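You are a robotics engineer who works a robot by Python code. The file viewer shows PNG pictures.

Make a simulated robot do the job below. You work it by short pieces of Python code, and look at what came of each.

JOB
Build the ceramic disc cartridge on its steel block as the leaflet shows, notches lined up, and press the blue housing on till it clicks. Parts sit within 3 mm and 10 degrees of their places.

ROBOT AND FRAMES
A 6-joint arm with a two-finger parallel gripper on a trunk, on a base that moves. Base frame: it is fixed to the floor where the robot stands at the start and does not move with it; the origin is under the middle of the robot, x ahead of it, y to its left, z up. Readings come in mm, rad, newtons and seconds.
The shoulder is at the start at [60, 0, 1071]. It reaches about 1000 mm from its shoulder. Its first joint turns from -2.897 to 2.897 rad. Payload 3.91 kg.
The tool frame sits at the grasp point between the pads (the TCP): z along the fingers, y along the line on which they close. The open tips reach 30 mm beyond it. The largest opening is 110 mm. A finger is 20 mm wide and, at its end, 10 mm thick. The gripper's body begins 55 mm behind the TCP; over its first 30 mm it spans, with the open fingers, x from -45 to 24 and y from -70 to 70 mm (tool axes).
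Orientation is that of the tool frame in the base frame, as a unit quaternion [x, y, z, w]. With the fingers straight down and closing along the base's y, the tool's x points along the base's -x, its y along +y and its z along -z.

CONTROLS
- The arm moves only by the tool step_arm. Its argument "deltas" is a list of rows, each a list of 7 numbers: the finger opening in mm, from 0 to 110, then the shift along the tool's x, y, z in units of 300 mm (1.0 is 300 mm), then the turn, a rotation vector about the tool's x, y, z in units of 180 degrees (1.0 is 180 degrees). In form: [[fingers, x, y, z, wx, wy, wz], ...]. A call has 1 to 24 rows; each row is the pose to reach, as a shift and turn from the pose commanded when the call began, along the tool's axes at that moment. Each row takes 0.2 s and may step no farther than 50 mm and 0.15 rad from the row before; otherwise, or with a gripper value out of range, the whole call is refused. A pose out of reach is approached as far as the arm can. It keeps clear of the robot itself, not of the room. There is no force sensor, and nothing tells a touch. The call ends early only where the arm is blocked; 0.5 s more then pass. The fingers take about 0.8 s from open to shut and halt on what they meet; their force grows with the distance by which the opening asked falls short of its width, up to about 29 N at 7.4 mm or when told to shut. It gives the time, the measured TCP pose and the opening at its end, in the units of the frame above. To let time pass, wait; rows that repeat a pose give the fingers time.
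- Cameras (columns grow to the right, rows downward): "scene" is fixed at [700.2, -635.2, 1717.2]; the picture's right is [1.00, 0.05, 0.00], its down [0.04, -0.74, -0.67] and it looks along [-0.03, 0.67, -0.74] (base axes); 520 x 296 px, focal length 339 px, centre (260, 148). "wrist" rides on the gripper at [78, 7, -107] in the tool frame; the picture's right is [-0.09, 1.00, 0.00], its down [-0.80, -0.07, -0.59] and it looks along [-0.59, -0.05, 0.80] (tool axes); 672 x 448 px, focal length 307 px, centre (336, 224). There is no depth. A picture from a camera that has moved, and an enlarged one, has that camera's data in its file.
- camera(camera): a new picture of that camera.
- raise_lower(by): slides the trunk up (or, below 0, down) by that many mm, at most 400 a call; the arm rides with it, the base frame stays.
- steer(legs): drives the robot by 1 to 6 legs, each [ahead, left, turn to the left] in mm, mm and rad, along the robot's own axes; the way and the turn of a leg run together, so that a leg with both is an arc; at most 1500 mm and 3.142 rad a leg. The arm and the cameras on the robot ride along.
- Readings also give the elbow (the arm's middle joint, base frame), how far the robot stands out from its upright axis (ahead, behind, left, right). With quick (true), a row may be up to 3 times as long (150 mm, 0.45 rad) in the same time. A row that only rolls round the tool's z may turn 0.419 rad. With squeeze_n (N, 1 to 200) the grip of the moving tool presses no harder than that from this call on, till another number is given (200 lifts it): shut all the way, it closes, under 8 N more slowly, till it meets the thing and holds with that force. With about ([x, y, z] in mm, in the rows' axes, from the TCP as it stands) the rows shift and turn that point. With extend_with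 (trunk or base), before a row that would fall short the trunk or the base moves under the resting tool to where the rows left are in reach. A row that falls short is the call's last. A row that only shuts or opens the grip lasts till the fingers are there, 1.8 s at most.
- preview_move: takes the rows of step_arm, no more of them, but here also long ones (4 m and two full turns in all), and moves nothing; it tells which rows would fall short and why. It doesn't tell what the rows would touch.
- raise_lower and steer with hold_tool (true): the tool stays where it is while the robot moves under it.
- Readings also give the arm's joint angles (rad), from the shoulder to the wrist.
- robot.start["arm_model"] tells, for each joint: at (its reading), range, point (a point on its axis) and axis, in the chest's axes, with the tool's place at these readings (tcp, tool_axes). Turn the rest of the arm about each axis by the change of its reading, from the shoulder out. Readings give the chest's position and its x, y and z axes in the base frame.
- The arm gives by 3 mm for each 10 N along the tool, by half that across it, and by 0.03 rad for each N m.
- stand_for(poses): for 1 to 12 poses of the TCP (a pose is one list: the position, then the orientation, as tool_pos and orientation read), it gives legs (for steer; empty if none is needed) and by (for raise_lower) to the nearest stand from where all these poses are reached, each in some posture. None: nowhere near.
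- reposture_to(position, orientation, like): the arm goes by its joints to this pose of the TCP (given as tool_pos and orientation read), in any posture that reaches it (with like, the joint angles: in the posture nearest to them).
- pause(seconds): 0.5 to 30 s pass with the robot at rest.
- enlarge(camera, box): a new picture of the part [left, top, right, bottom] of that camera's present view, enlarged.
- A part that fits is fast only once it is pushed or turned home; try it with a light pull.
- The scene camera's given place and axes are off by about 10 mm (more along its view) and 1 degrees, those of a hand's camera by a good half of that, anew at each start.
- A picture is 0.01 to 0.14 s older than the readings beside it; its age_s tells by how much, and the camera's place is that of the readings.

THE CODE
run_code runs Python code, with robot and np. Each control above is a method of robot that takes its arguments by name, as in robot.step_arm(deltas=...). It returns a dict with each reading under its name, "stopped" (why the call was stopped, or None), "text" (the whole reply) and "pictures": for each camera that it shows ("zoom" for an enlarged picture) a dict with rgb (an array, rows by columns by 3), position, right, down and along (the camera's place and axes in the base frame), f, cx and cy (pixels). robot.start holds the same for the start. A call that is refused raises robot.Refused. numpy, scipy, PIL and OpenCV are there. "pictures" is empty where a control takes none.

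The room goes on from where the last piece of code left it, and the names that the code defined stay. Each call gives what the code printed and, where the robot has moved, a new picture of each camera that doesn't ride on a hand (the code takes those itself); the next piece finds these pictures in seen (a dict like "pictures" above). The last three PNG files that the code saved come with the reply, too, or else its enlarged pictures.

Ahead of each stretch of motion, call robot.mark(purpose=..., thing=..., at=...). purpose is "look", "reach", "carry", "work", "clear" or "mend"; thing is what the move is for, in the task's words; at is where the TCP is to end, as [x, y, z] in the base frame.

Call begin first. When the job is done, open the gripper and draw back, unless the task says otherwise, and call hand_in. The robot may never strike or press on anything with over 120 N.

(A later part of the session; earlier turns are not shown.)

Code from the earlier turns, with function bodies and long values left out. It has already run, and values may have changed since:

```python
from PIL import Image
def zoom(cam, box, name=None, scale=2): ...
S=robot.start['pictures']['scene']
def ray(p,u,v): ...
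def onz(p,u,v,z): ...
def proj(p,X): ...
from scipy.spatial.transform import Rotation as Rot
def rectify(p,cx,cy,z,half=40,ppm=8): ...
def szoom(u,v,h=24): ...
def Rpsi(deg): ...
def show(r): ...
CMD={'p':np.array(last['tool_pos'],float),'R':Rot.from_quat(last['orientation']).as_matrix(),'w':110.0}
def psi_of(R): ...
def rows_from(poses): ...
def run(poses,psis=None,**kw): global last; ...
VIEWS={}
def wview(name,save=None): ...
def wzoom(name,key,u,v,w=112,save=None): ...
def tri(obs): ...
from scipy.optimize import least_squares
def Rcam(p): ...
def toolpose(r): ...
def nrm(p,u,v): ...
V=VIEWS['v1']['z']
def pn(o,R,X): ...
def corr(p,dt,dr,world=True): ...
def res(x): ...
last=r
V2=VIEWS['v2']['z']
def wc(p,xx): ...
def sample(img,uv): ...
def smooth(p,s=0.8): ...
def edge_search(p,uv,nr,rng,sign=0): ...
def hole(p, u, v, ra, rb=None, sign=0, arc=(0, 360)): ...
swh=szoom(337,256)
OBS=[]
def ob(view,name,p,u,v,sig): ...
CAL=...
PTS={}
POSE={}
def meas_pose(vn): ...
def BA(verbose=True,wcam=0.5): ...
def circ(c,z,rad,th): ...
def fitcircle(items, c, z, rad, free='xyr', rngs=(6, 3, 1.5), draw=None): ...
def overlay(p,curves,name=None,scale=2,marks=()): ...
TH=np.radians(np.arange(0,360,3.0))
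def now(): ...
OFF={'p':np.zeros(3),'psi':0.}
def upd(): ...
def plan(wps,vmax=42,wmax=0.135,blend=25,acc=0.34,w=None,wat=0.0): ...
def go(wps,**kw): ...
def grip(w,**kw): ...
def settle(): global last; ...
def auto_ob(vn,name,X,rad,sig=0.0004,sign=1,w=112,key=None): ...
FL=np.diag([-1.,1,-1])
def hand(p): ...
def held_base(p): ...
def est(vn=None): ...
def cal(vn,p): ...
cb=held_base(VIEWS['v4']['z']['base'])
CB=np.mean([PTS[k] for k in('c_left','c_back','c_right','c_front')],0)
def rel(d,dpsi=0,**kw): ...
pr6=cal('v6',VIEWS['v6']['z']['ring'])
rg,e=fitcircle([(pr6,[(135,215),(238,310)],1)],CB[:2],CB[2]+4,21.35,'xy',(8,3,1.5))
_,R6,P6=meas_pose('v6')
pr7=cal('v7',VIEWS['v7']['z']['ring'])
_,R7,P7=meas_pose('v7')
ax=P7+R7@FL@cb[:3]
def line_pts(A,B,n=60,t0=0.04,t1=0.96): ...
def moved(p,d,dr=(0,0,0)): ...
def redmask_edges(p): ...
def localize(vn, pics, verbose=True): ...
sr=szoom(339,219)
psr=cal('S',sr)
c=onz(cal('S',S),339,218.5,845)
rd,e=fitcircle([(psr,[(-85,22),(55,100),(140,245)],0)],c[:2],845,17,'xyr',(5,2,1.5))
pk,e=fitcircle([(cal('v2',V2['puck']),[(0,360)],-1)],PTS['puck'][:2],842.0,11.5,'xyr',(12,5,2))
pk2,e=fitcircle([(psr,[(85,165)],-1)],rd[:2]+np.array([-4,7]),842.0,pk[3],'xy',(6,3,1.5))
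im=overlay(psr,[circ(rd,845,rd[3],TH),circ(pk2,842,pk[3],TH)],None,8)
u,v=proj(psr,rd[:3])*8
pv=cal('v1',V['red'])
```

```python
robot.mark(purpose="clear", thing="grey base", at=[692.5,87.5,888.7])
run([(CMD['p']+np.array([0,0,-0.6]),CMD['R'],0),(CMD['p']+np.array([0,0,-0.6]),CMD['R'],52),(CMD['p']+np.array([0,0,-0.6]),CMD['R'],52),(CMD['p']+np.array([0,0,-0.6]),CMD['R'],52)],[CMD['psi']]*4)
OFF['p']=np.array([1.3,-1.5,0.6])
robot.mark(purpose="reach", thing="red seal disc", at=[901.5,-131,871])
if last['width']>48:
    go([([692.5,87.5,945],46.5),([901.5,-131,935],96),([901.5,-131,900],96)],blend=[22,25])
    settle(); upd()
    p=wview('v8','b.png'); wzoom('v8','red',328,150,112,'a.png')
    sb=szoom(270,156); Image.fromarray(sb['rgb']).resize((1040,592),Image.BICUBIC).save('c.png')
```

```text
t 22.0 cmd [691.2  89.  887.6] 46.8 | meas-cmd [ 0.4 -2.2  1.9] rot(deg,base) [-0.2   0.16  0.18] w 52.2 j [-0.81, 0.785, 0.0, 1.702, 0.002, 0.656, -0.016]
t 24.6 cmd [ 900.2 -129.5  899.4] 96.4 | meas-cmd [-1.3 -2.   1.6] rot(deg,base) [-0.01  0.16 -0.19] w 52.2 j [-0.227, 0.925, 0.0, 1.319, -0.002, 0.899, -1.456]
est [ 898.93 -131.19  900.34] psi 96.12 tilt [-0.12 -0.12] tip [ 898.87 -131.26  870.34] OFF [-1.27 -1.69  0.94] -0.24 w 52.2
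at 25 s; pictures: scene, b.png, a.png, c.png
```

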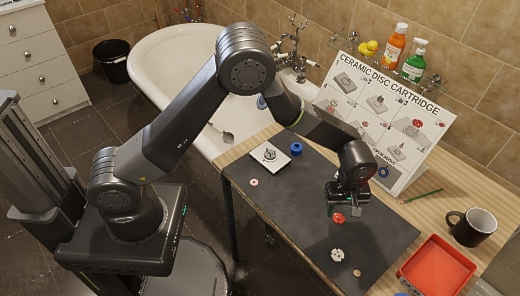

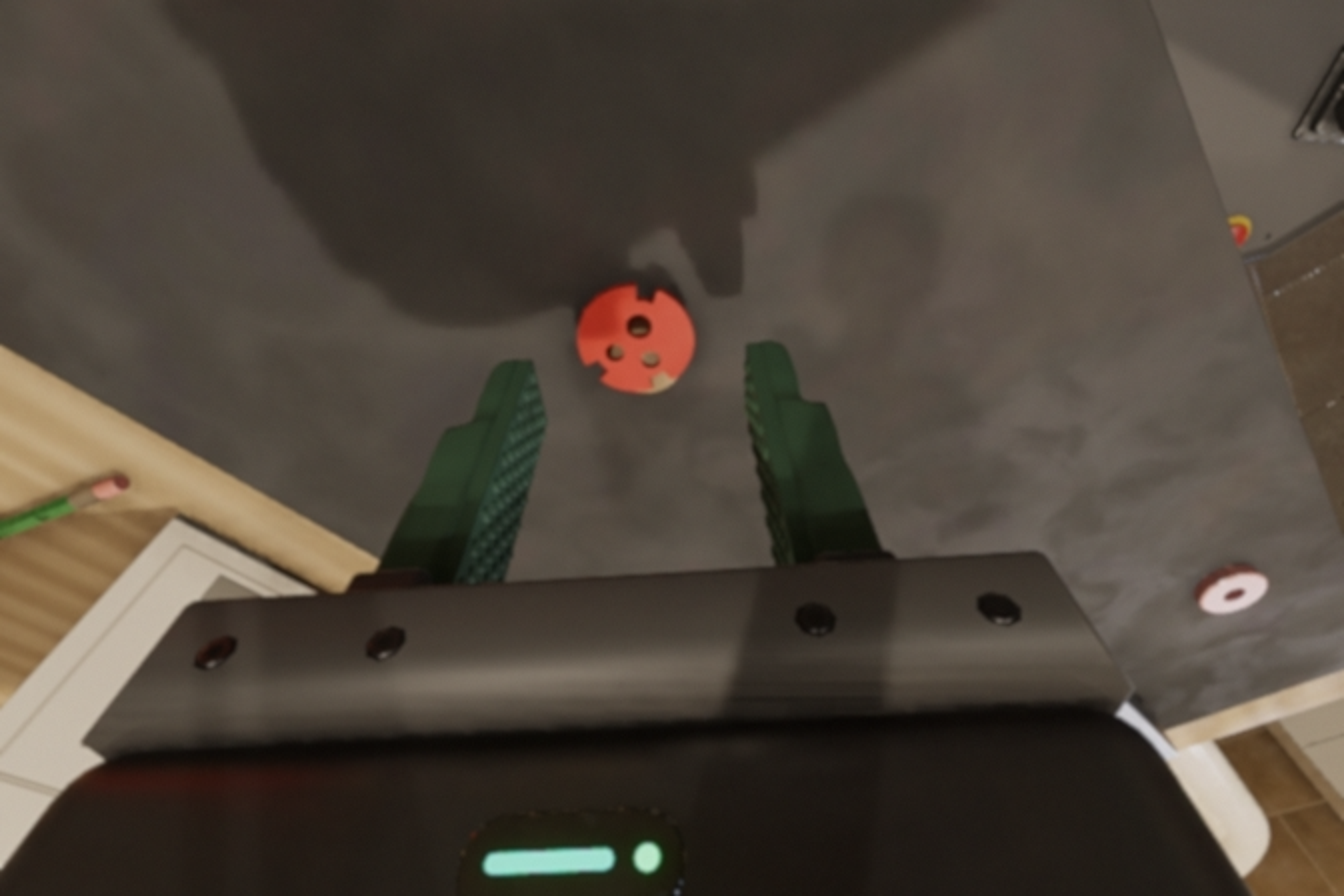

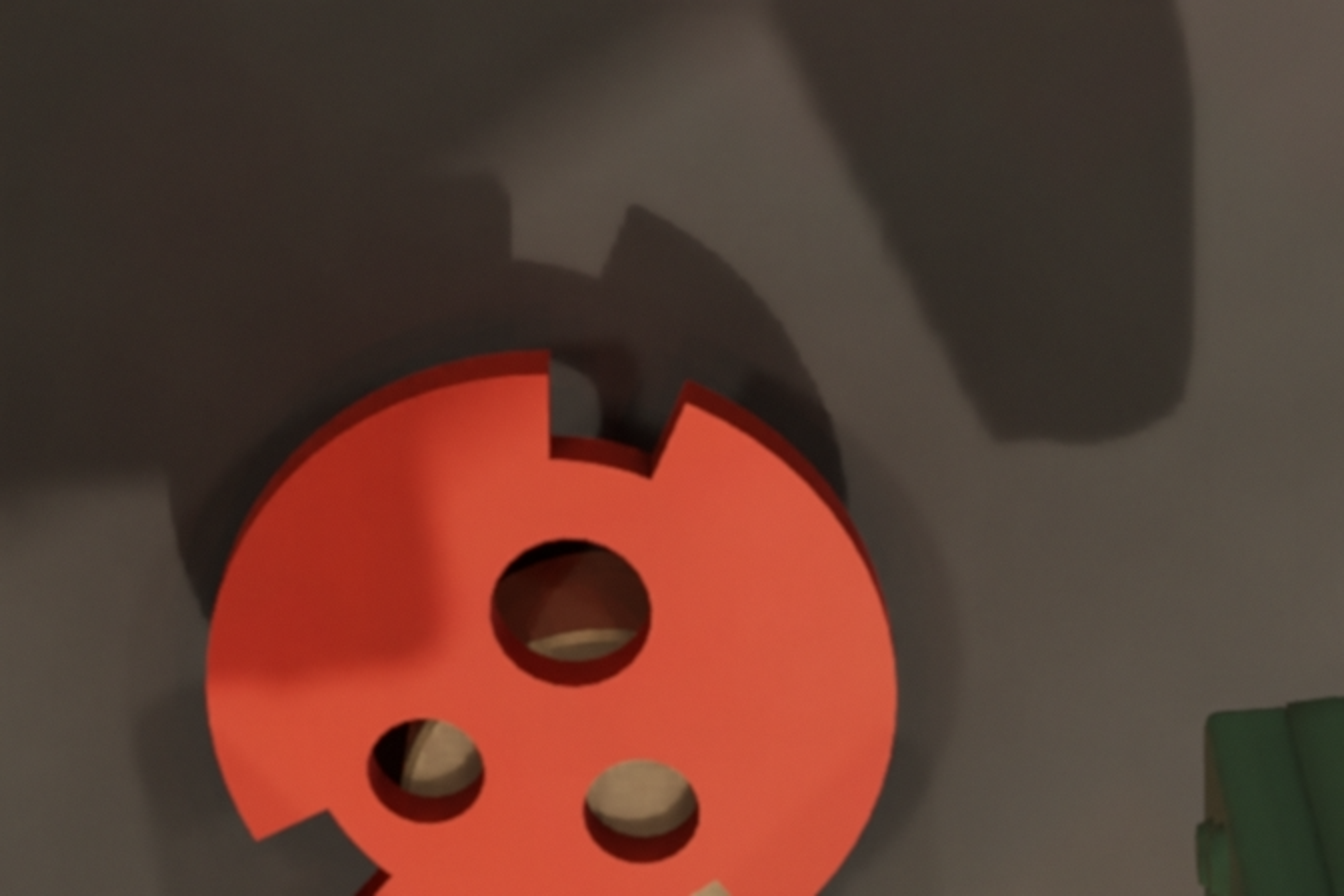

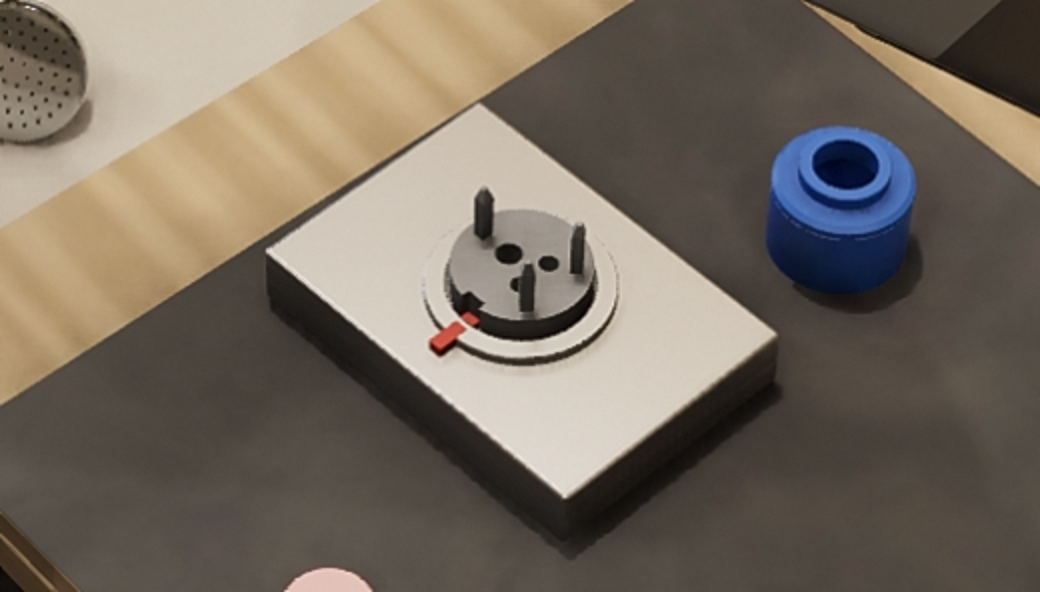

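```python
V8=VIEWS['v8']['z']; wzoom('v8','red',320,170,112); wzoom('v8','pink',616,296,112)
pw=cal('v2',V2['white']); pws=cal('S',swh)
wc_=PTS['wA']*0.5+0.25*(PTS['wB']+PTS['wC'])
wd,e=fitcircle([(pw,[(-35,75),(105,155),(188,295)],-1),(pws,[(-35,75),(105,155)],-1)],wc_[:2],848.8,17,'xyr',(8,3,1.5)); print('white',wd,e)
print('white bottom',fitcircle([(pw,[(-30,10),(-110,-70)],0)],wd[:2],842.5,wd[3],'z',(6,3,1.5)))
for k in('wA','wB','wC'):
    q=PTS[k][:2]-wd[:2]; print(k,np.hypot(*q).round(2),np.degrees(np.arctan2(q[1],q[0])).round(1))
for uv in[(239,149),(265,172),(312,140),(304,107),(511,237),(470,240),(446,283),(476,296),(323,392),(326,359),(279,359),(260,394)]:
    q=onz(pw,*uv,848.8)[:2]-wd[:2]; print(np.hypot(*q).round(2),np.degrees(np.arctan2(q[1],q[0])).round(1),end=' | ')
print()
p8=cal('v8',V8['red'])
r8,e=fitcircle([(p8,[(-85,22),(55,100),(140,245)],-1)],rd[:2],845,wd[3],'xyz',(16,5,1.5)); print('red (size)',r8,e)
r8b,e=fitcircle([(p8,[(-85,22),(55,100),(140,245)],-1),(psr,[(-85,22),(55,100),(140,245)],0)],r8[:2],r8[2],wd[3],'xyzr',(3,1.5)); print('red (stereo)',r8b,e)
rm=redmask_edges(p8)
print('red bottom',fitcircle([(rm,[(-85,-40),(205,245)],-1)],r8[:2],r8[2]-3,r8[3],'z',(5,3,1.5)))
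overlay(p8,[circ(r8,r8[2],r8[3],TH),circ(r8,r8[2]-3,r8[3],TH)],'a.png');
```

```text
white [ 887.22 -244.54  848.8    17.04] 0.13
white bottom (array([ 887.22, -244.54,  842.78,   17.04]), 0.16)
wA 5.03 -48.7
wB 7.44 179.7
wC 7.41 84.1
16.96 -37.5 | 12.9 -38.1 | 12.96 -59.5 | 16.74 -59.7 | 17.04 -177.1 | 12.98 -177.4 | 12.97 161.6 | 16.92 160.7 | 17.01 103.1 | 12.97 102.7 | 12.78 80.4 | 16.97 80.4 | 
red (size) [ 901.52 -130.92  845.49   17.04] 0.16
red (stereo) [ 901.53 -130.82  845.28   17.06] 0.16
red bottom (array([ 901.52, -130.92,  842.42,   17.04]), 0.27)
at 25 s; pictures: a.png
```

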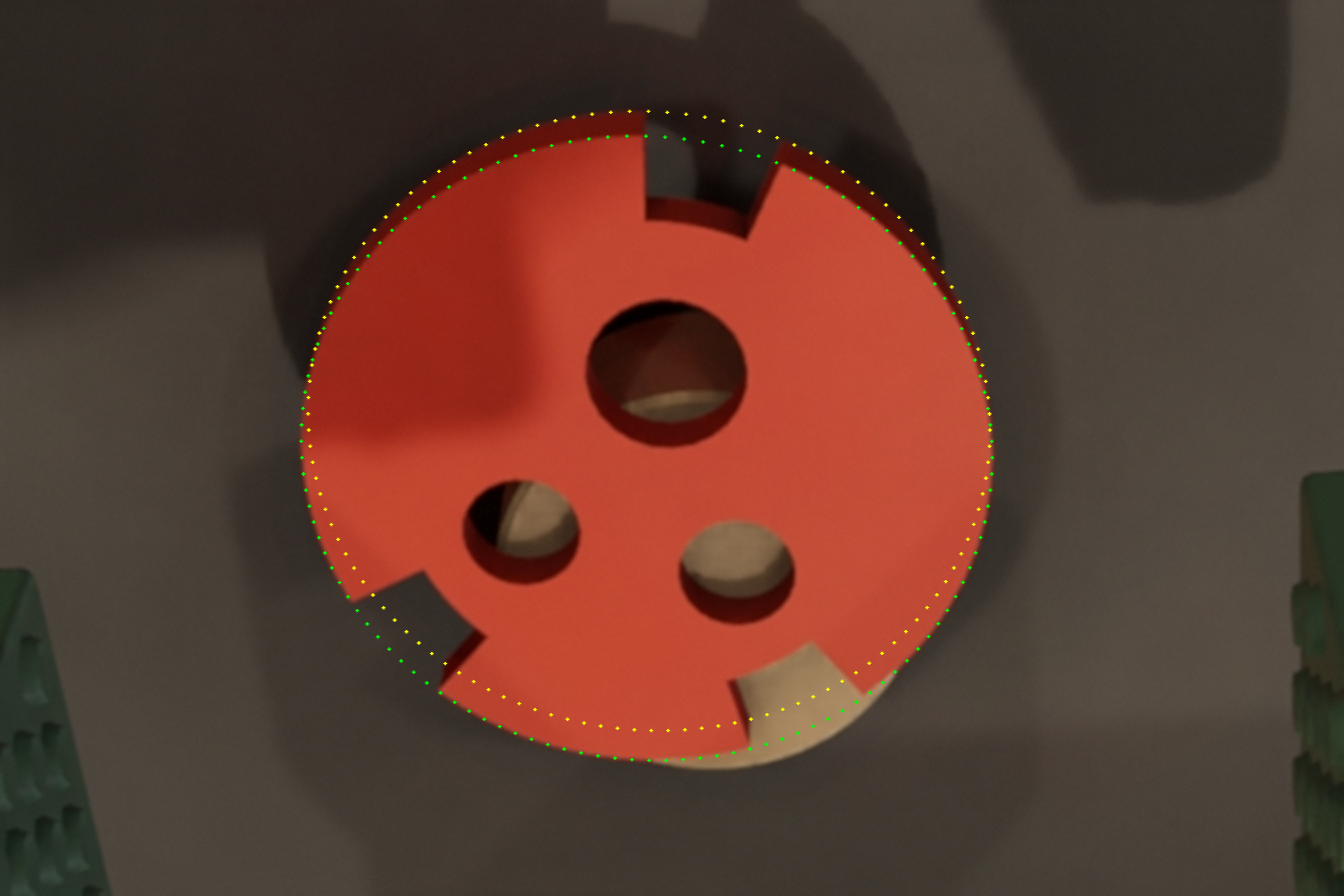

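```python
def disc_model(q,R=17.04,skip=()):
    # outline of a notched disc: points and outward normals in 3D; q=(x,y,z,angle of the lone notch)
    pts=[];nr=[]
    def arc(c,rad,a0,a1,out,step=3.):
        th=np.radians(np.arange(a0,a1,step)); u=np.stack([np.cos(th),np.sin(th)],1); pts.append(np.array(c)+rad*u); nr.append(out*u)
    for a0,a1 in((13,127),(153,207),(233,347)): arc((0,0),R,a0,a1,1,2.)
    for a in(0,140,220):
        arc((0,0),13,a-7,a+8,1,2.)
        for sg in(-1,1):
            t=np.radians(a+11*sg); u=np.array([np.cos(t),np.sin(t)]); rr=np.linspace(13.7,16.4,8)[:,None]
            pts.append(rr*u); nr.append(np.tile(-sg*np.array([-u[1],u[0]]),(8,1)))
    arc((5,0),3.95,0,360,-1,12.); arc((-5.03,5.5),2.95,0,360,-1,15.); arc((-5.03,-5.5),2.95,0,360,-1,15.)
    pts=np.vstack(pts); nr=np.vstack(nr); a=np.radians(q[3]); M=np.array([[np.cos(a),np.sin(a)],[-np.sin(a),np.cos(a)]])
    return np.c_[pts@M+q[:2],np.full(len(pts),q[2])],np.c_[nr@M,np.zeros(len(pts))]
def fitmodel(pics,model,q0,free=(0,1,2,3),rngs=(10,4,2,1.5),sign=-1):
    q=np.array(q0,float); free=list(free)
    for rng in rngs:
        X,N=model(q); data=[]
        for p in pics:
            uv=proj(p,X); T=np.cross(N,[0,0,1.]); tg=proj(p,X+0.05*T)-uv; nr=np.stack([tg[:,1],-tg[:,0]],1); nr/=np.linalg.norm(nr,axis=1)[:,None]
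            nr*=np.sign((nr*(proj(p,X+0.05*N)-uv)).sum(1))[:,None]
            ok=(uv[:,0]>2)&(uv[:,1]>2)&(uv[:,0]<p['rgb'].shape[1]-2)&(uv[:,1]<p['rgb'].shape[0]-2)
            e,m=edge_search(p,uv[ok],nr[ok],rng,sign); data.append((p,ok,e,nr[ok]))
        def f(y):
            qq=q.copy(); qq[free]=y; X,_=model(qq)
            return np.concatenate([((proj(p,X[ok])-e)*nr).sum(1) for p,ok,e,nr in data])
        s=least_squares(f,q[free],loss='cauchy',f_scale=0.5); q[free]=s.x
    return q.round(2),round(float(np.median(np.abs(s.fun))),2)
def chan(p,wts):
    q=dict(p); q.pop('_s',None); q['rgb']=(p['rgb'].astype(np.float32)@np.array(wts,np.float32))[...,None].repeat(3,-1); return q
RED=(1,-1,0)
q8,e=fitmodel([chan(p8,RED)],disc_model,[*r8[:3],-100]); print(q8,e)
P8,_=est()
robot.mark(purpose="reach", thing="red seal disc", at=[901.5,-131,871])
rel([q8[0]-P8[0],q8[1]-P8[1],q8[2]+25.8-P8[2]],vmax=14)
settle(); upd()
p=wview('v9'); wzoom('v9','red',322,195,130)
ph=hand(VIEWS['v9']['z']['red'])
qh,e=fitmodel([chan(ph,RED)],disc_model,[0,0,-25.8,q8[3]-96.1],rngs=(20,8,3,1.5)); print('in hand frame',qh,e)
overlay(ph,[disc_model(qh)[0]],'a.png');
```

```text
[ 901.5  -130.91  845.4  -100.62] 0.36
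t 26.5 cmd [ 902.8 -129.2  870.3] 96.4 | meas-cmd [-0.5 -1.2 -1.2] rot(deg,base) [-0.25  0.07 -0.19] w 52.2 j [-0.227, 0.984, 0.0, 1.307, -0.003, 0.85, -1.454]
est [ 903.71 -130.71  870.35] psi 95.99 tilt [-0.17 -0.19] tip [ 903.63 -130.81  840.35] OFF [ 0.94 -1.5   0.09] -0.37 w 52.2
in hand frame [  -0.4     2.61  -23.95 -196.72] 0.26
at 27 s; pictures: scene, a.png
```

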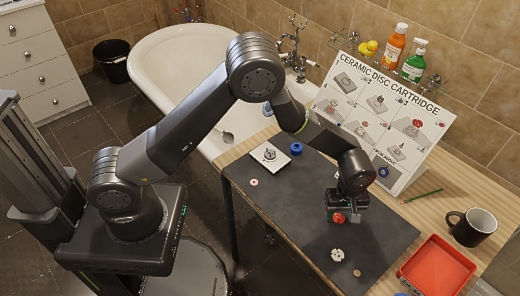

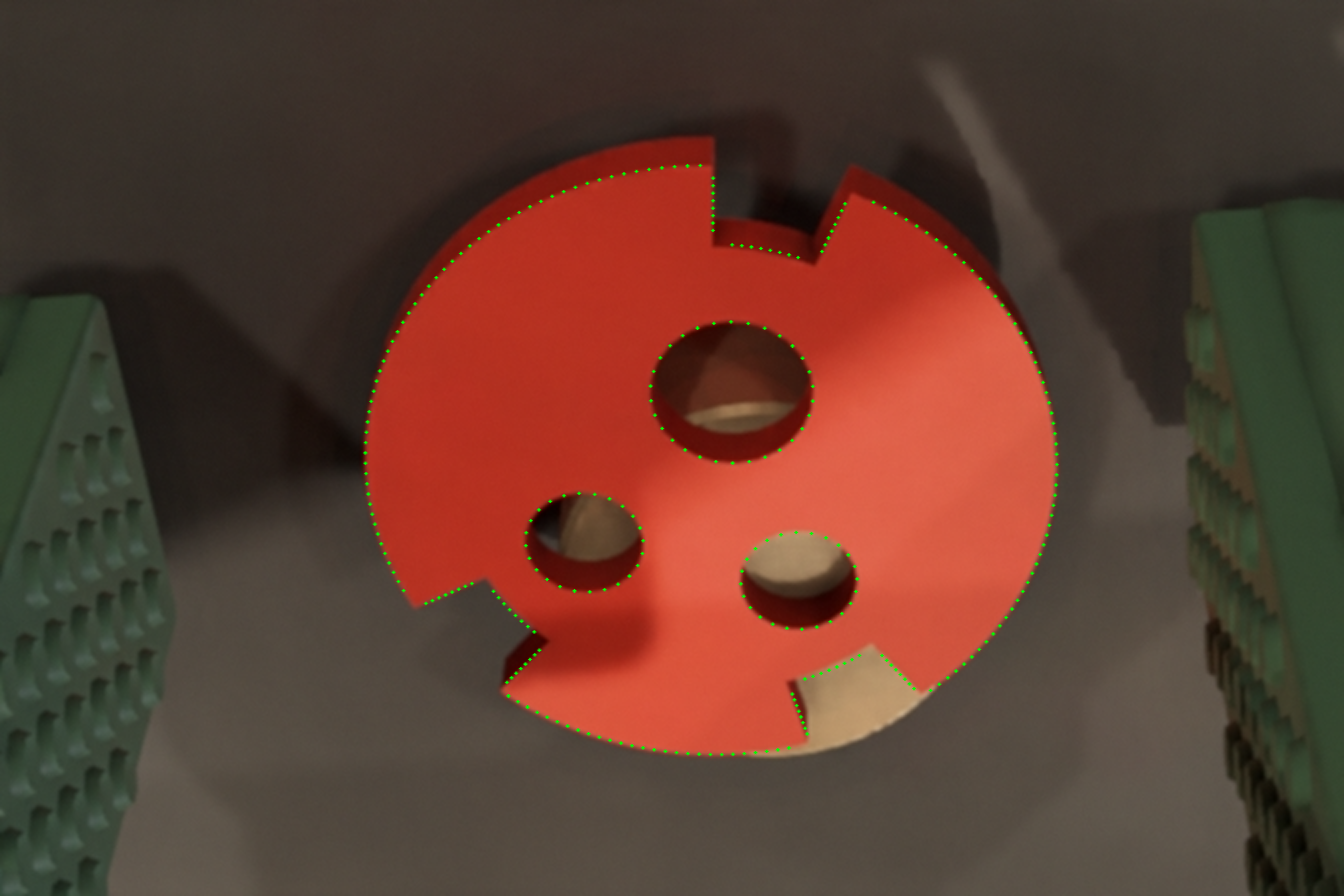

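```python
def h2w(v): return CMD['R']@FL@np.array(v,float)
tp=CMD['p']+h2w([0,2.3,1.5])
run([(tp,CMD['R'],CMD['w']),(tp,CMD['R'],0)],[CMD['psi']]*2,squeeze_n=12)
settle(); upd()
p=wview('v10'); wzoom('v10','red',322,195,130)
ph=hand(VIEWS['v10']['z']['red'])
qh,e=fitmodel([chan(ph,RED)],disc_model,[0,0,-25.5,qh[3]],rngs=(20,8,3,1.5)); print('in hand frame',qh,e)
overlay(ph,[disc_model(qh)[0]],'a.png');
```

```text
t 28.8 cmd [ 900.5 -129.5  871.8] 96.4 | meas-cmd [ 0.7 -2.3  0.2] rot(deg,base) [-0.25  0.07 -0.19] w 33.5 j [-0.227, 0.977, 0.0, 1.316, -0.005, 0.85, -1.454]
est [ 900.98 -131.38  871.99] psi 96.13 tilt [ 0.03 -0.38] tip [ 901.   -131.57  841.99] OFF [ 0.5  -1.9   0.22] -0.22 w 33.5
in hand frame [-5.600e-01  8.000e-02 -2.615e+01 -1.968e+02] 0.26
at 29 s; pictures: scene, a.png
```

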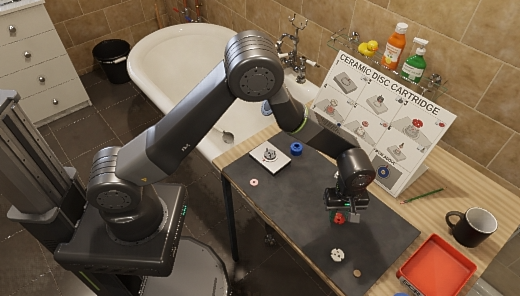

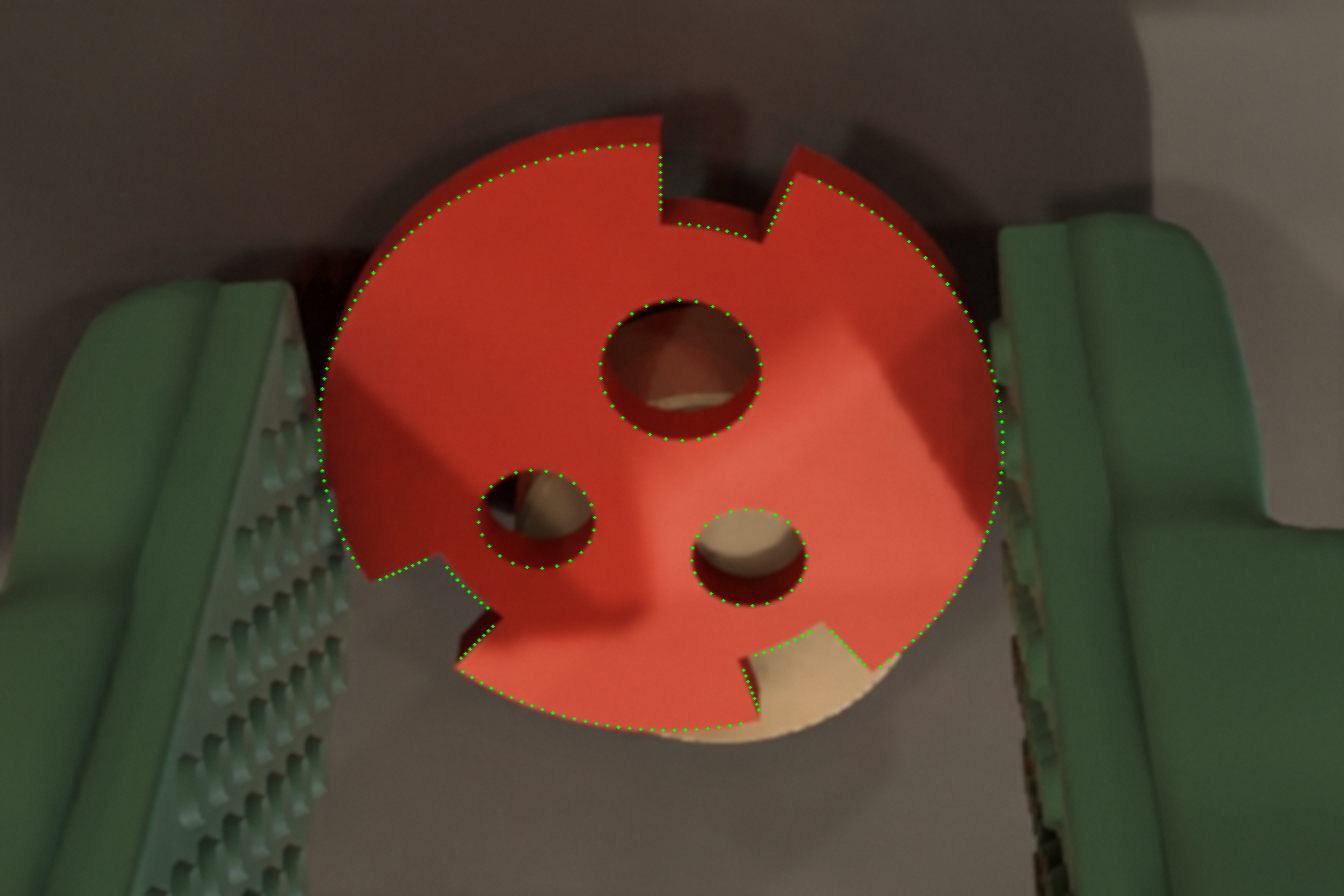

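```python
def base_model(q):
    pts=[];nr=[]
    def arc(c,rad,a0,a1,out,step=3.):
        th=np.radians(np.arange(a0,a1,step)); u=np.stack([np.cos(th),np.sin(th)],1); pts.append(np.array(c)+rad*u); nr.append(out*u)
    arc((0,0),20.1,-257,77,1,3.); arc((0,0),17.5,82,99,1,2.)
    arc((5,0),3.95,0,360,-1,12.); arc((-5.03,5.5),2.95,0,360,-1,15.); arc((-5.03,-5.5),2.95,0,360,-1,15.)
    pts=np.vstack(pts); nr=np.vstack(nr); a=np.radians(q[3]); M=np.array([[np.cos(a),np.sin(a)],[-np.sin(a),np.cos(a)]])
    return np.c_[pts@M+q[:2],np.full(len(pts),q[2])],np.c_[nr@M,np.zeros(len(pts))]
qb,e=fitmodel([cal('S',sb)],base_model,[691.5,86.7,862.8,136.6],free=(0,1,3),rngs=(2,1.5,1),sign=0); print('base on block (scene)',qb,e)
qred=qh.copy()
psi_t=136.7-qred[3]-360
tgt=np.array([691.7,86.8,0])-Rpsi(psi_t)@FL@np.array([qred[0],qred[1],0]); print(psi_t,tgt)
OFF['p']=np.array([1.2,-1.0,1.0]); OFF['psi']=-0.2
robot.mark(purpose="carry", thing="red seal disc onto the grey base", at=[tgt[0],tgt[1],893])
go([([901.5,-130.8,925],96),([tgt[0],tgt[1],945],psi_t),([tgt[0],tgt[1],917],psi_t)],blend=[35,20],wmax=0.147)
settle(); upd()
p=wview('v11','b.png'); wzoom('v11','red',322,180,130,'a.png')
localize('v11',[p]);
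```

```text
base on block (scene) [691.38  87.5  862.8  138.51] 0.2
-26.5 [692.16546742  86.47853448   0.        ]
t 33.4 cmd [691.   87.5 916. ] -26.3 | meas-cmd [-1.  -3.6 -1.2] rot(deg,base) [0.   0.   0.06] w 33.5 j [-0.806, 0.728, 0.0, 1.702, 0.003, 0.712, 1.258]
est [691.14  83.31 914.13] psi -26.27 tilt [-0.09  0.09] tip [691.09  83.35 884.13] OFF [ 0.17 -4.17 -1.87] 0.03 w 33.5
v11 loc [692.52  84.72 914.44] loc-cam [1.38 1.42 0.31] loc-tool [ 2.62  0.42 -0.66] loc-cmd [ 1.56 -2.75 -1.56] res 0.11 219
at 34 s; pictures: scene, b.png, a.png
```

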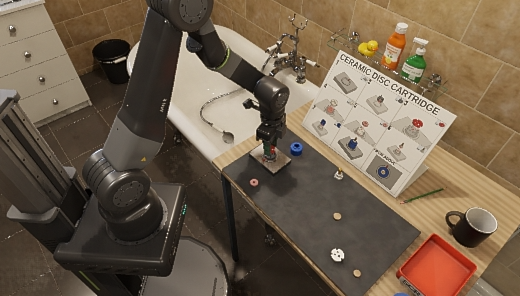

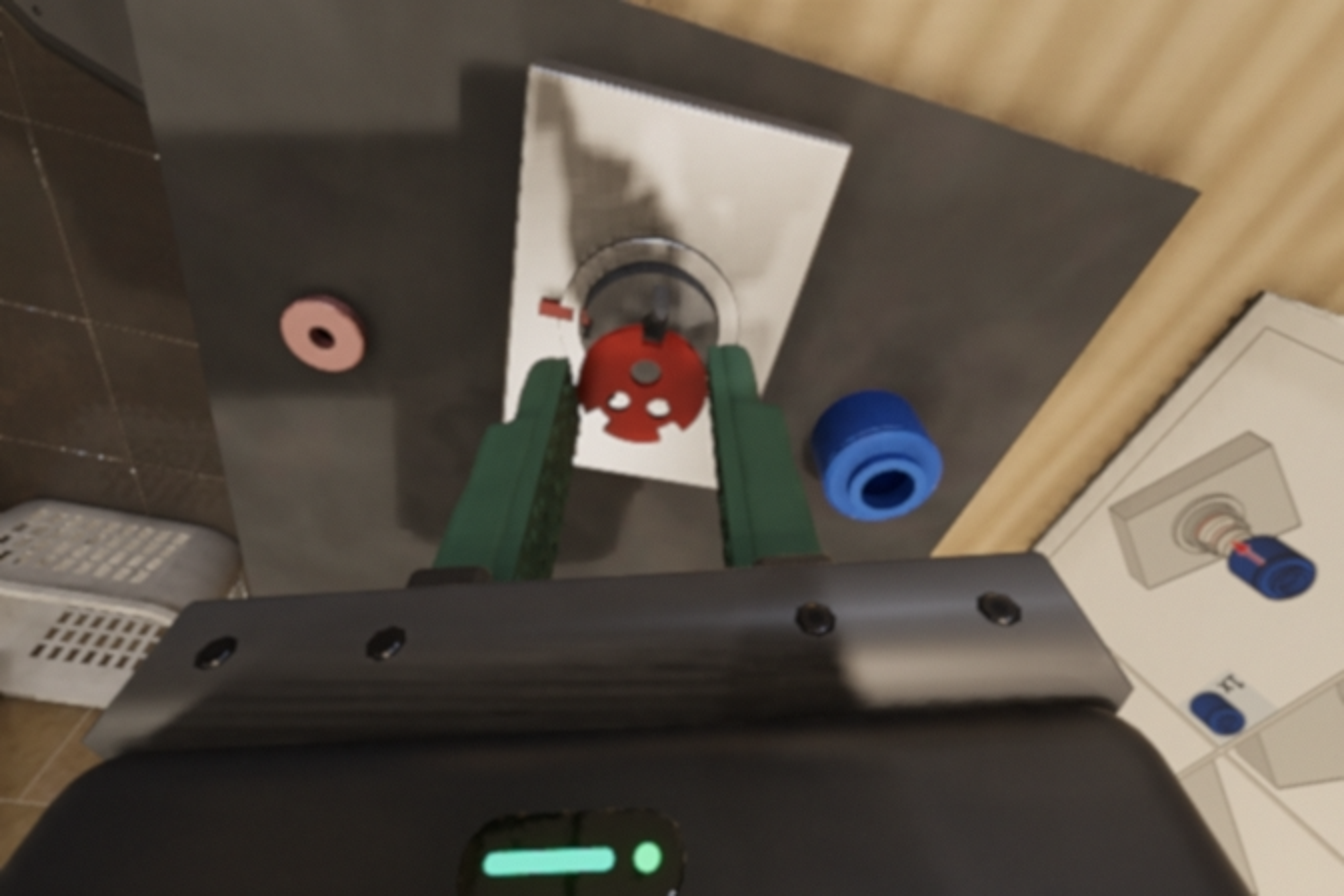

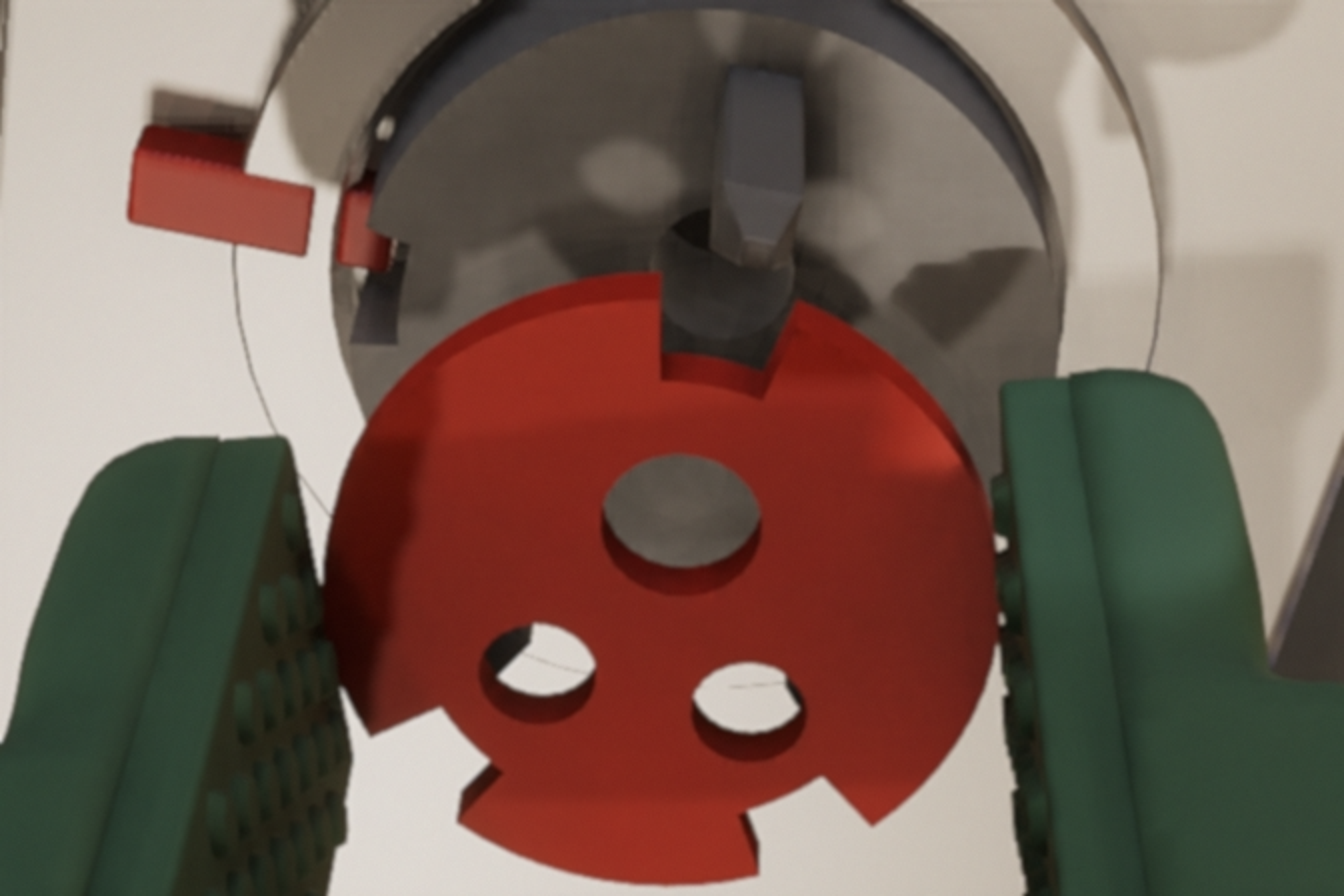

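```python
def setloc(vn,pics=None):
    P,R=localize(vn,pics or [VIEWS[vn]['full']]); POSE[vn]=(P,R); return P,R
def post_pts(q,z0=None):
    out=[]
    for a in(0,140,220):
        t=np.radians(q[3]+a); u=np.array([np.cos(t),np.sin(t),0]); v=np.array([-u[1],u[0],0]); c=np.array([q[0],q[1],q[2]])+15.25*u
        for hr,ht,h in((1.75,1.9,0),(1.75,1.9,14.5),(0.75,0.75,18.5)):
            cs=[c+a_*hr*u+b_*ht*v+np.array([0,0,h]) for a_,b_ in((1,1),(1,-1),(-1,-1),(-1,1))]
            out+= [line_pts(cs[i],cs[(i+1)%4],5,0,1) for i in range(4)]
    return np.vstack(out)
P11,R11=setloc('v11')
wzoom('v11','base',322,158,112)
p11=cal('v11',VIEWS['v11']['z']['base'])
b11,e=fitcircle([(p11,[(65,212)],0)],(691.4,87.3),862.8,20.12,'xy',(6,3,1.5)); print('base',b11,e)
print('base free z',fitcircle([(p11,[(40,212),(240,250)],0)],b11[:2],862.8,20.12,'xyz',(2,1.5)))
ph=hand(VIEWS['v11']['z']['red'])
qh,e=fitmodel([chan(ph,RED)],disc_model,qred,rngs=(4,2,1.5)); print('in hand frame',qh,e)
dw=P11+R11@FL@qh[:3]; print('disc world',dw.round(2),(psi_of(R11)+qh[3])%360)
qb11=np.array([*b11[:3],138.0])
overlay(p11,[circ(b11,b11[2],20.12,TH),post_pts(qb11),base_model(qb11)[0]],'a.png')
im=overlay(cal('S',sb),[base_model(qb)[0],post_pts(qb)],None,8); u,v=proj(cal('S',sb),qb[:3])*8
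Image.fromarray(im[int(v)-500:int(v)+400,int(u)-500:int(u)+500]).save('b.png')
```

```text
v11 loc [692.52  84.72 914.44] loc-cam [1.38 1.42 0.31] loc-tool [ 2.62  0.42 -0.66] loc-cmd [ 1.56 -2.75 -1.56] res 0.11 219
base [691.95  87.04 862.8   20.12] 0.28
base free z (array([692.26,  86.81, 861.74,  20.12]), 0.14)
in hand frame [-1.3000e-01  3.0000e-02 -2.6840e+01 -1.9681e+02] 0.59
disc world [692.37  84.85 887.6 ] 136.92073014721635
at 34 s; pictures: a.png, b.png
```

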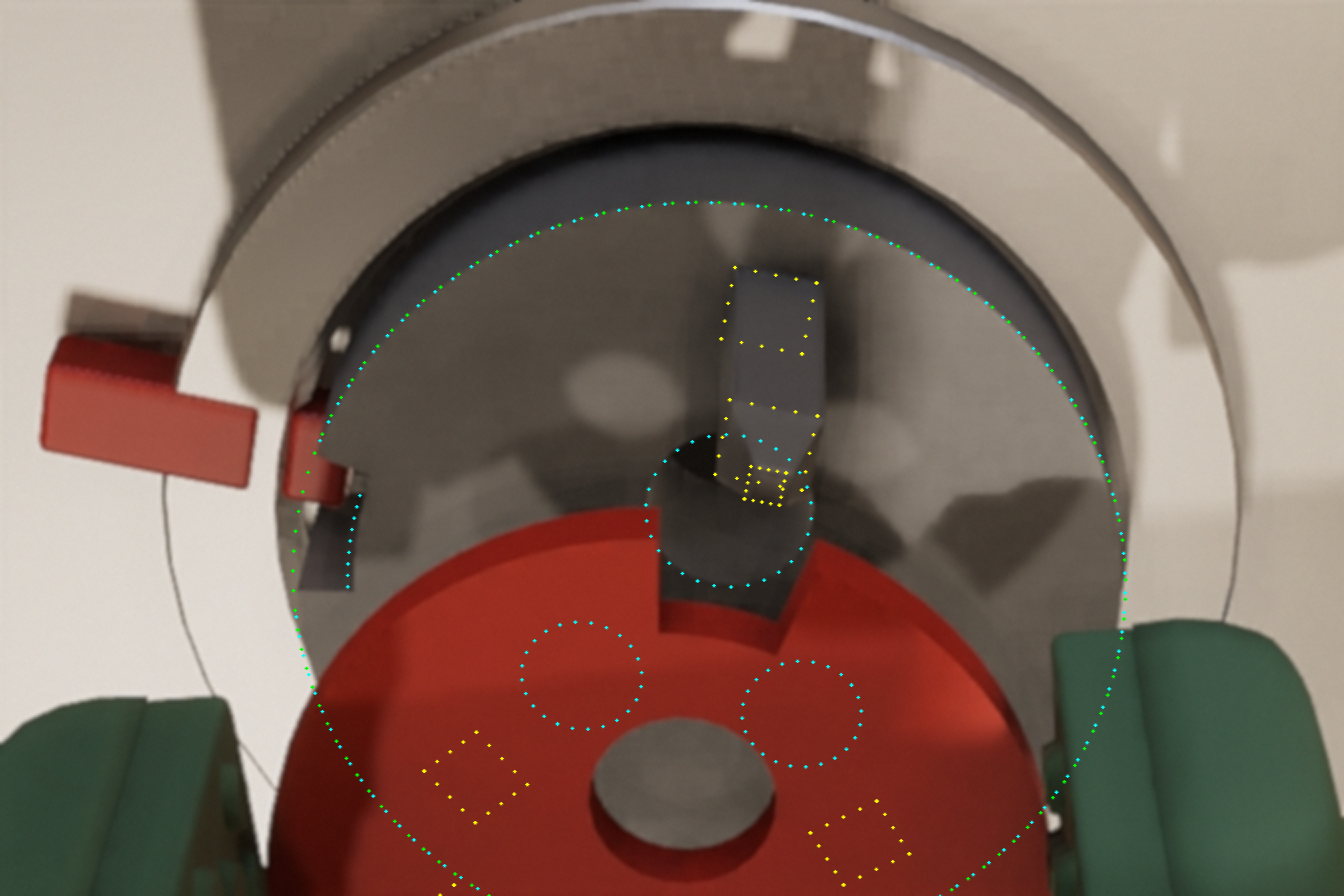

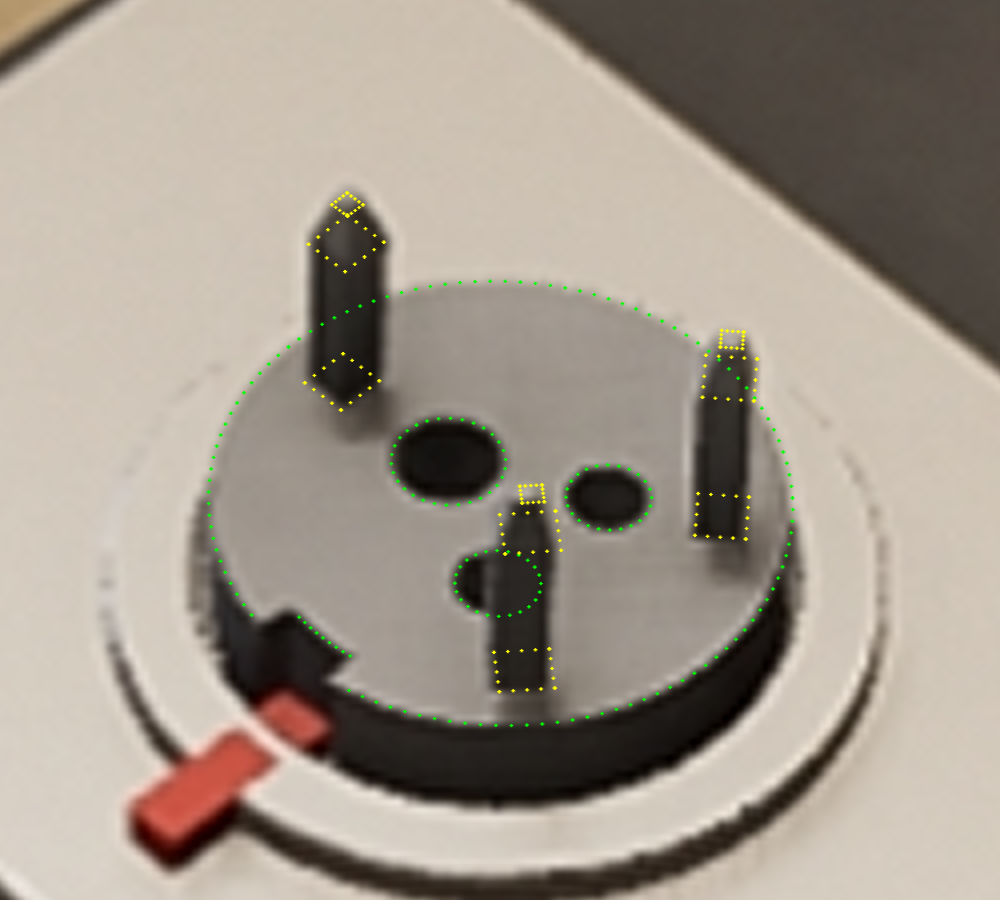

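```python
BASE=np.array([692.05,86.95,862.8,137.3])
def check(vn,qin,key='held',w=130,v=180):
    p=wview(vn); wzoom(vn,key,322,v,w)
    P,R=setloc(vn); dw=P+R@FL@np.array(qin[:3]); ang=(psi_of(R)+qin[3])%360
    err=BASE[:2]-dw[:2]; print('part top',dw.round(2),'ang',round(ang,2),'need',err.round(2),round(BASE[3]-ang,2),'tilt',np.degrees(R[:2,2]).round(2))
    return dw,err,BASE[3]-ang
rel([0,1.9,-2.3],0.4,vmax=6)
settle()
dw,err,da=check('v12',qred)
pc=cal('v12',VIEWS['v12']['z']['held'])
overlay(pc,[disc_model([*dw,BASE[3]-da])[0],post_pts(BASE),circ(BASE,BASE[2],20.12,TH)],'a.png');
```

```text
t 34.5 cmd [691.   89.4 913.7] -25.9 | meas-cmd [-1.1 -2.8  0.8] rot(deg,base) [ 0.03  0.11 -0.23] w 33.5 j [-0.81, 0.733, 0.0, 1.696, 0.002, 0.714, 1.26]
v12 loc [692.98  86.85 912.9 ] loc-cam [ 0.95  0.52 -0.82] loc-tool [ 3.18  0.35 -1.5 ] loc-cmd [ 2.02 -2.53 -0.8 ] res 0.12 214
part top [692.45  87.17 886.75] ang 136.92 need [-0.4  -0.22] 0.38 tilt [-0.15  0.01]
at 35 s; pictures: scene, a.png
```

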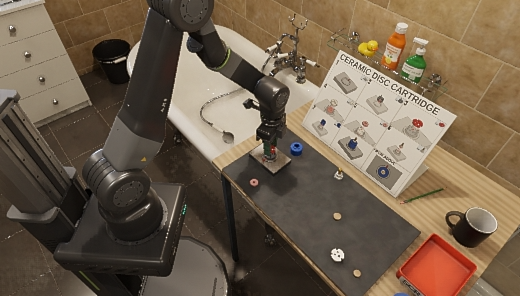

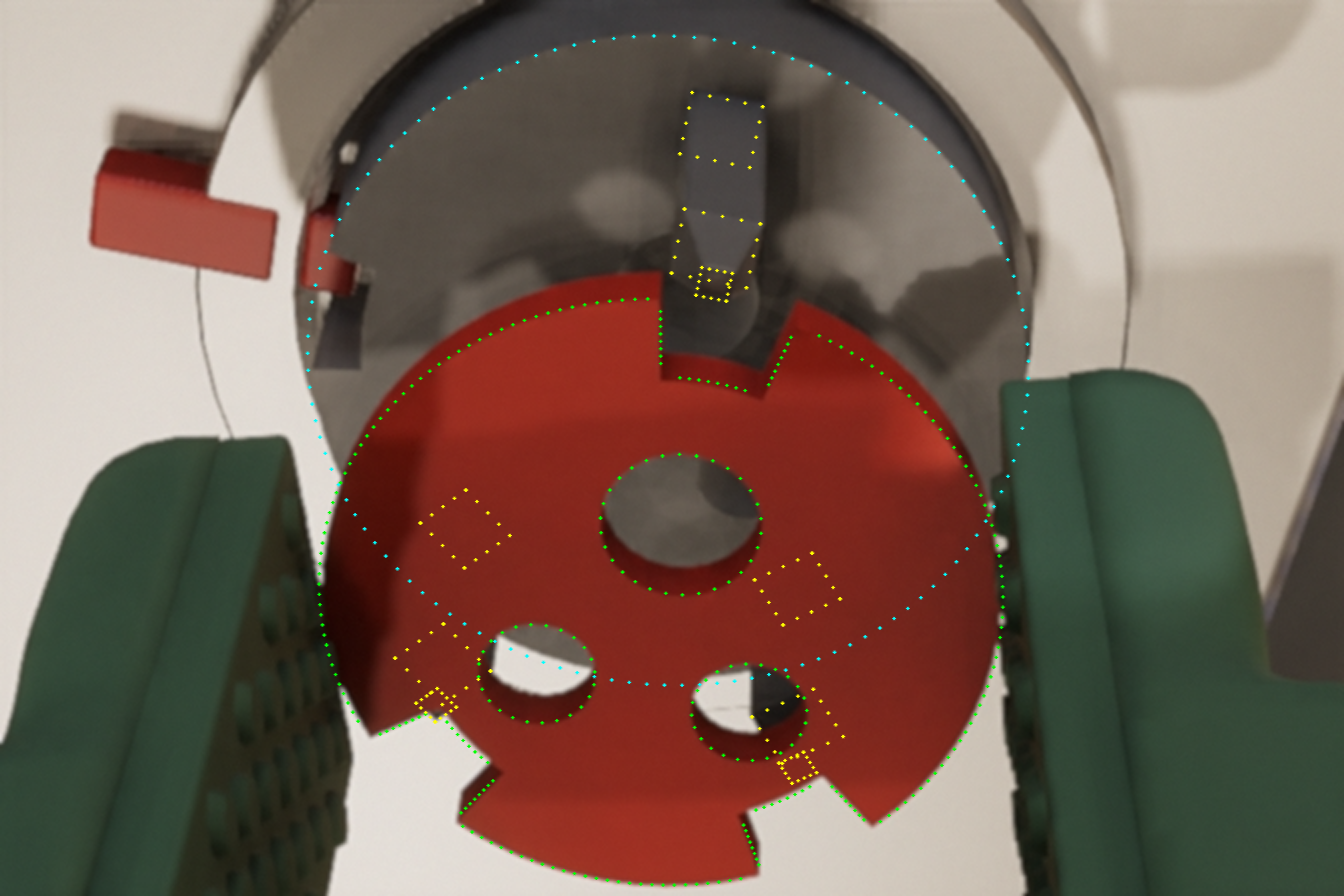

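```python
rel([-0.4,-0.2,-9],0.2,vmax=4.5)
settle()
dw,err,da=check('v13',qred)
pc=cal('v13',VIEWS['v13']['z']['held'])
overlay(pc,[disc_model([*dw,BASE[3]-da])[0],post_pts(BASE),circ(BASE,BASE[2],20.12,TH)],'a.png');
```

```text
t 36.1 cmd [690.6  89.2 904.7] -25.7 | meas-cmd [ 0.9 -2.8  0.1] rot(deg,base) [ 0.03  0.11 -0.07] w 33.5 j [-0.81, 0.75, 0.0, 1.698, 0.002, 0.695, 1.251]
v13 loc [693.05  86.59 905.1 ] loc-cam [ 2.02  0.15 -0.32] loc-tool [1.55 0.19 0.  ] loc-cmd [ 2.48 -2.59  0.4 ] res 0.14 213
part top [692.49  86.87 878.95] ang 137.46 need [-0.44  0.08] -0.16 tilt [-0.19 -0.06]
at 37 s; pictures: scene, a.png
```

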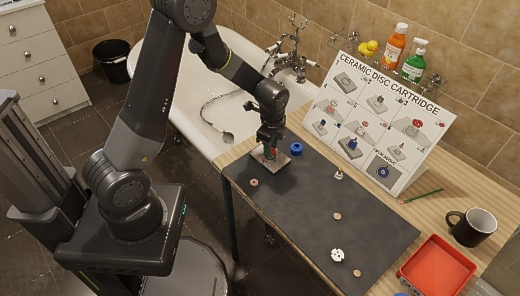

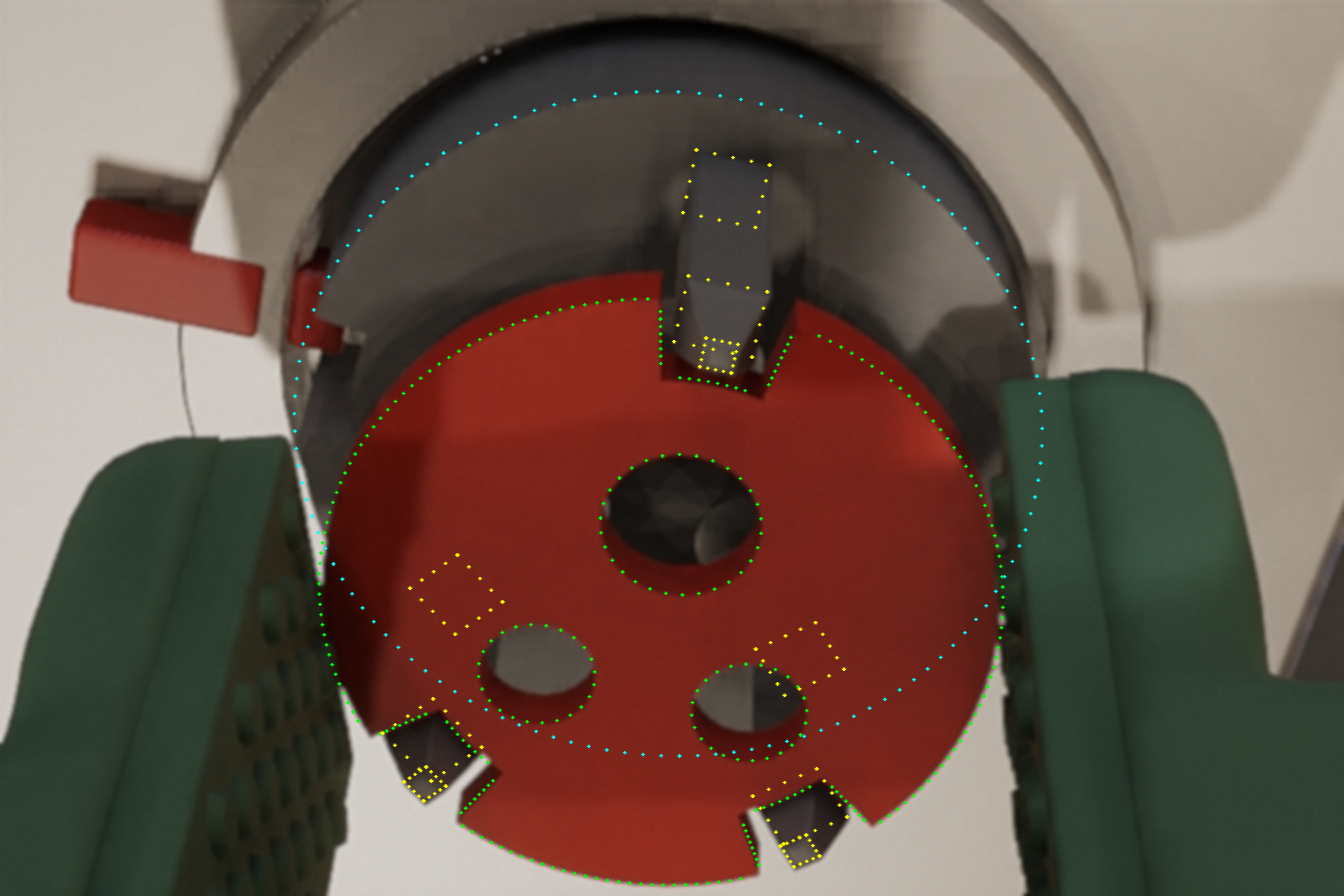

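```python
rel([-0.4,0.05,-11.5],0,vmax=6)
settle()
dw,err,da=check('v14',qred)
pc=cal('v14',VIEWS['v14']['z']['held'])
overlay(pc,[disc_model([*dw,BASE[3]-da])[0],post_pts(BASE),circ(BASE,BASE[2],20.12,TH)],'a.png')
swh=szoom(337,256); pws=cal('S',swh)
qw,e=fitmodel([pws],disc_model,[887.2,-244.5,848.8,-48.6],free=(0,1,3),rngs=(3,1.5,1)); print('white',qw,e)
```

```text
t 37.7 cmd [690.2  89.2 893.2] -25.7 | meas-cmd [ 0.4 -2.9  0.9] rot(deg,base) [ 0.03  0.11 -0.07] w 33.5 j [-0.812, 0.773, 0.0, 1.705, 0.002, 0.663, 1.253]
v14 loc [691.2   86.24 893.21] loc-cam [ 2.21 -0.03 -0.8 ] loc-tool [ 0.6  -0.06 -1.09] loc-cmd [ 1.04 -2.98  0.01] res 0.15 205
part top [690.65  86.55 867.06] ang 137.52 need [1.4 0.4] -0.22 tilt [-0.18 -0.02]
white [ 887.23 -244.59  848.8   -48.05] 0.17
at 38 s; pictures: scene, a.png
```

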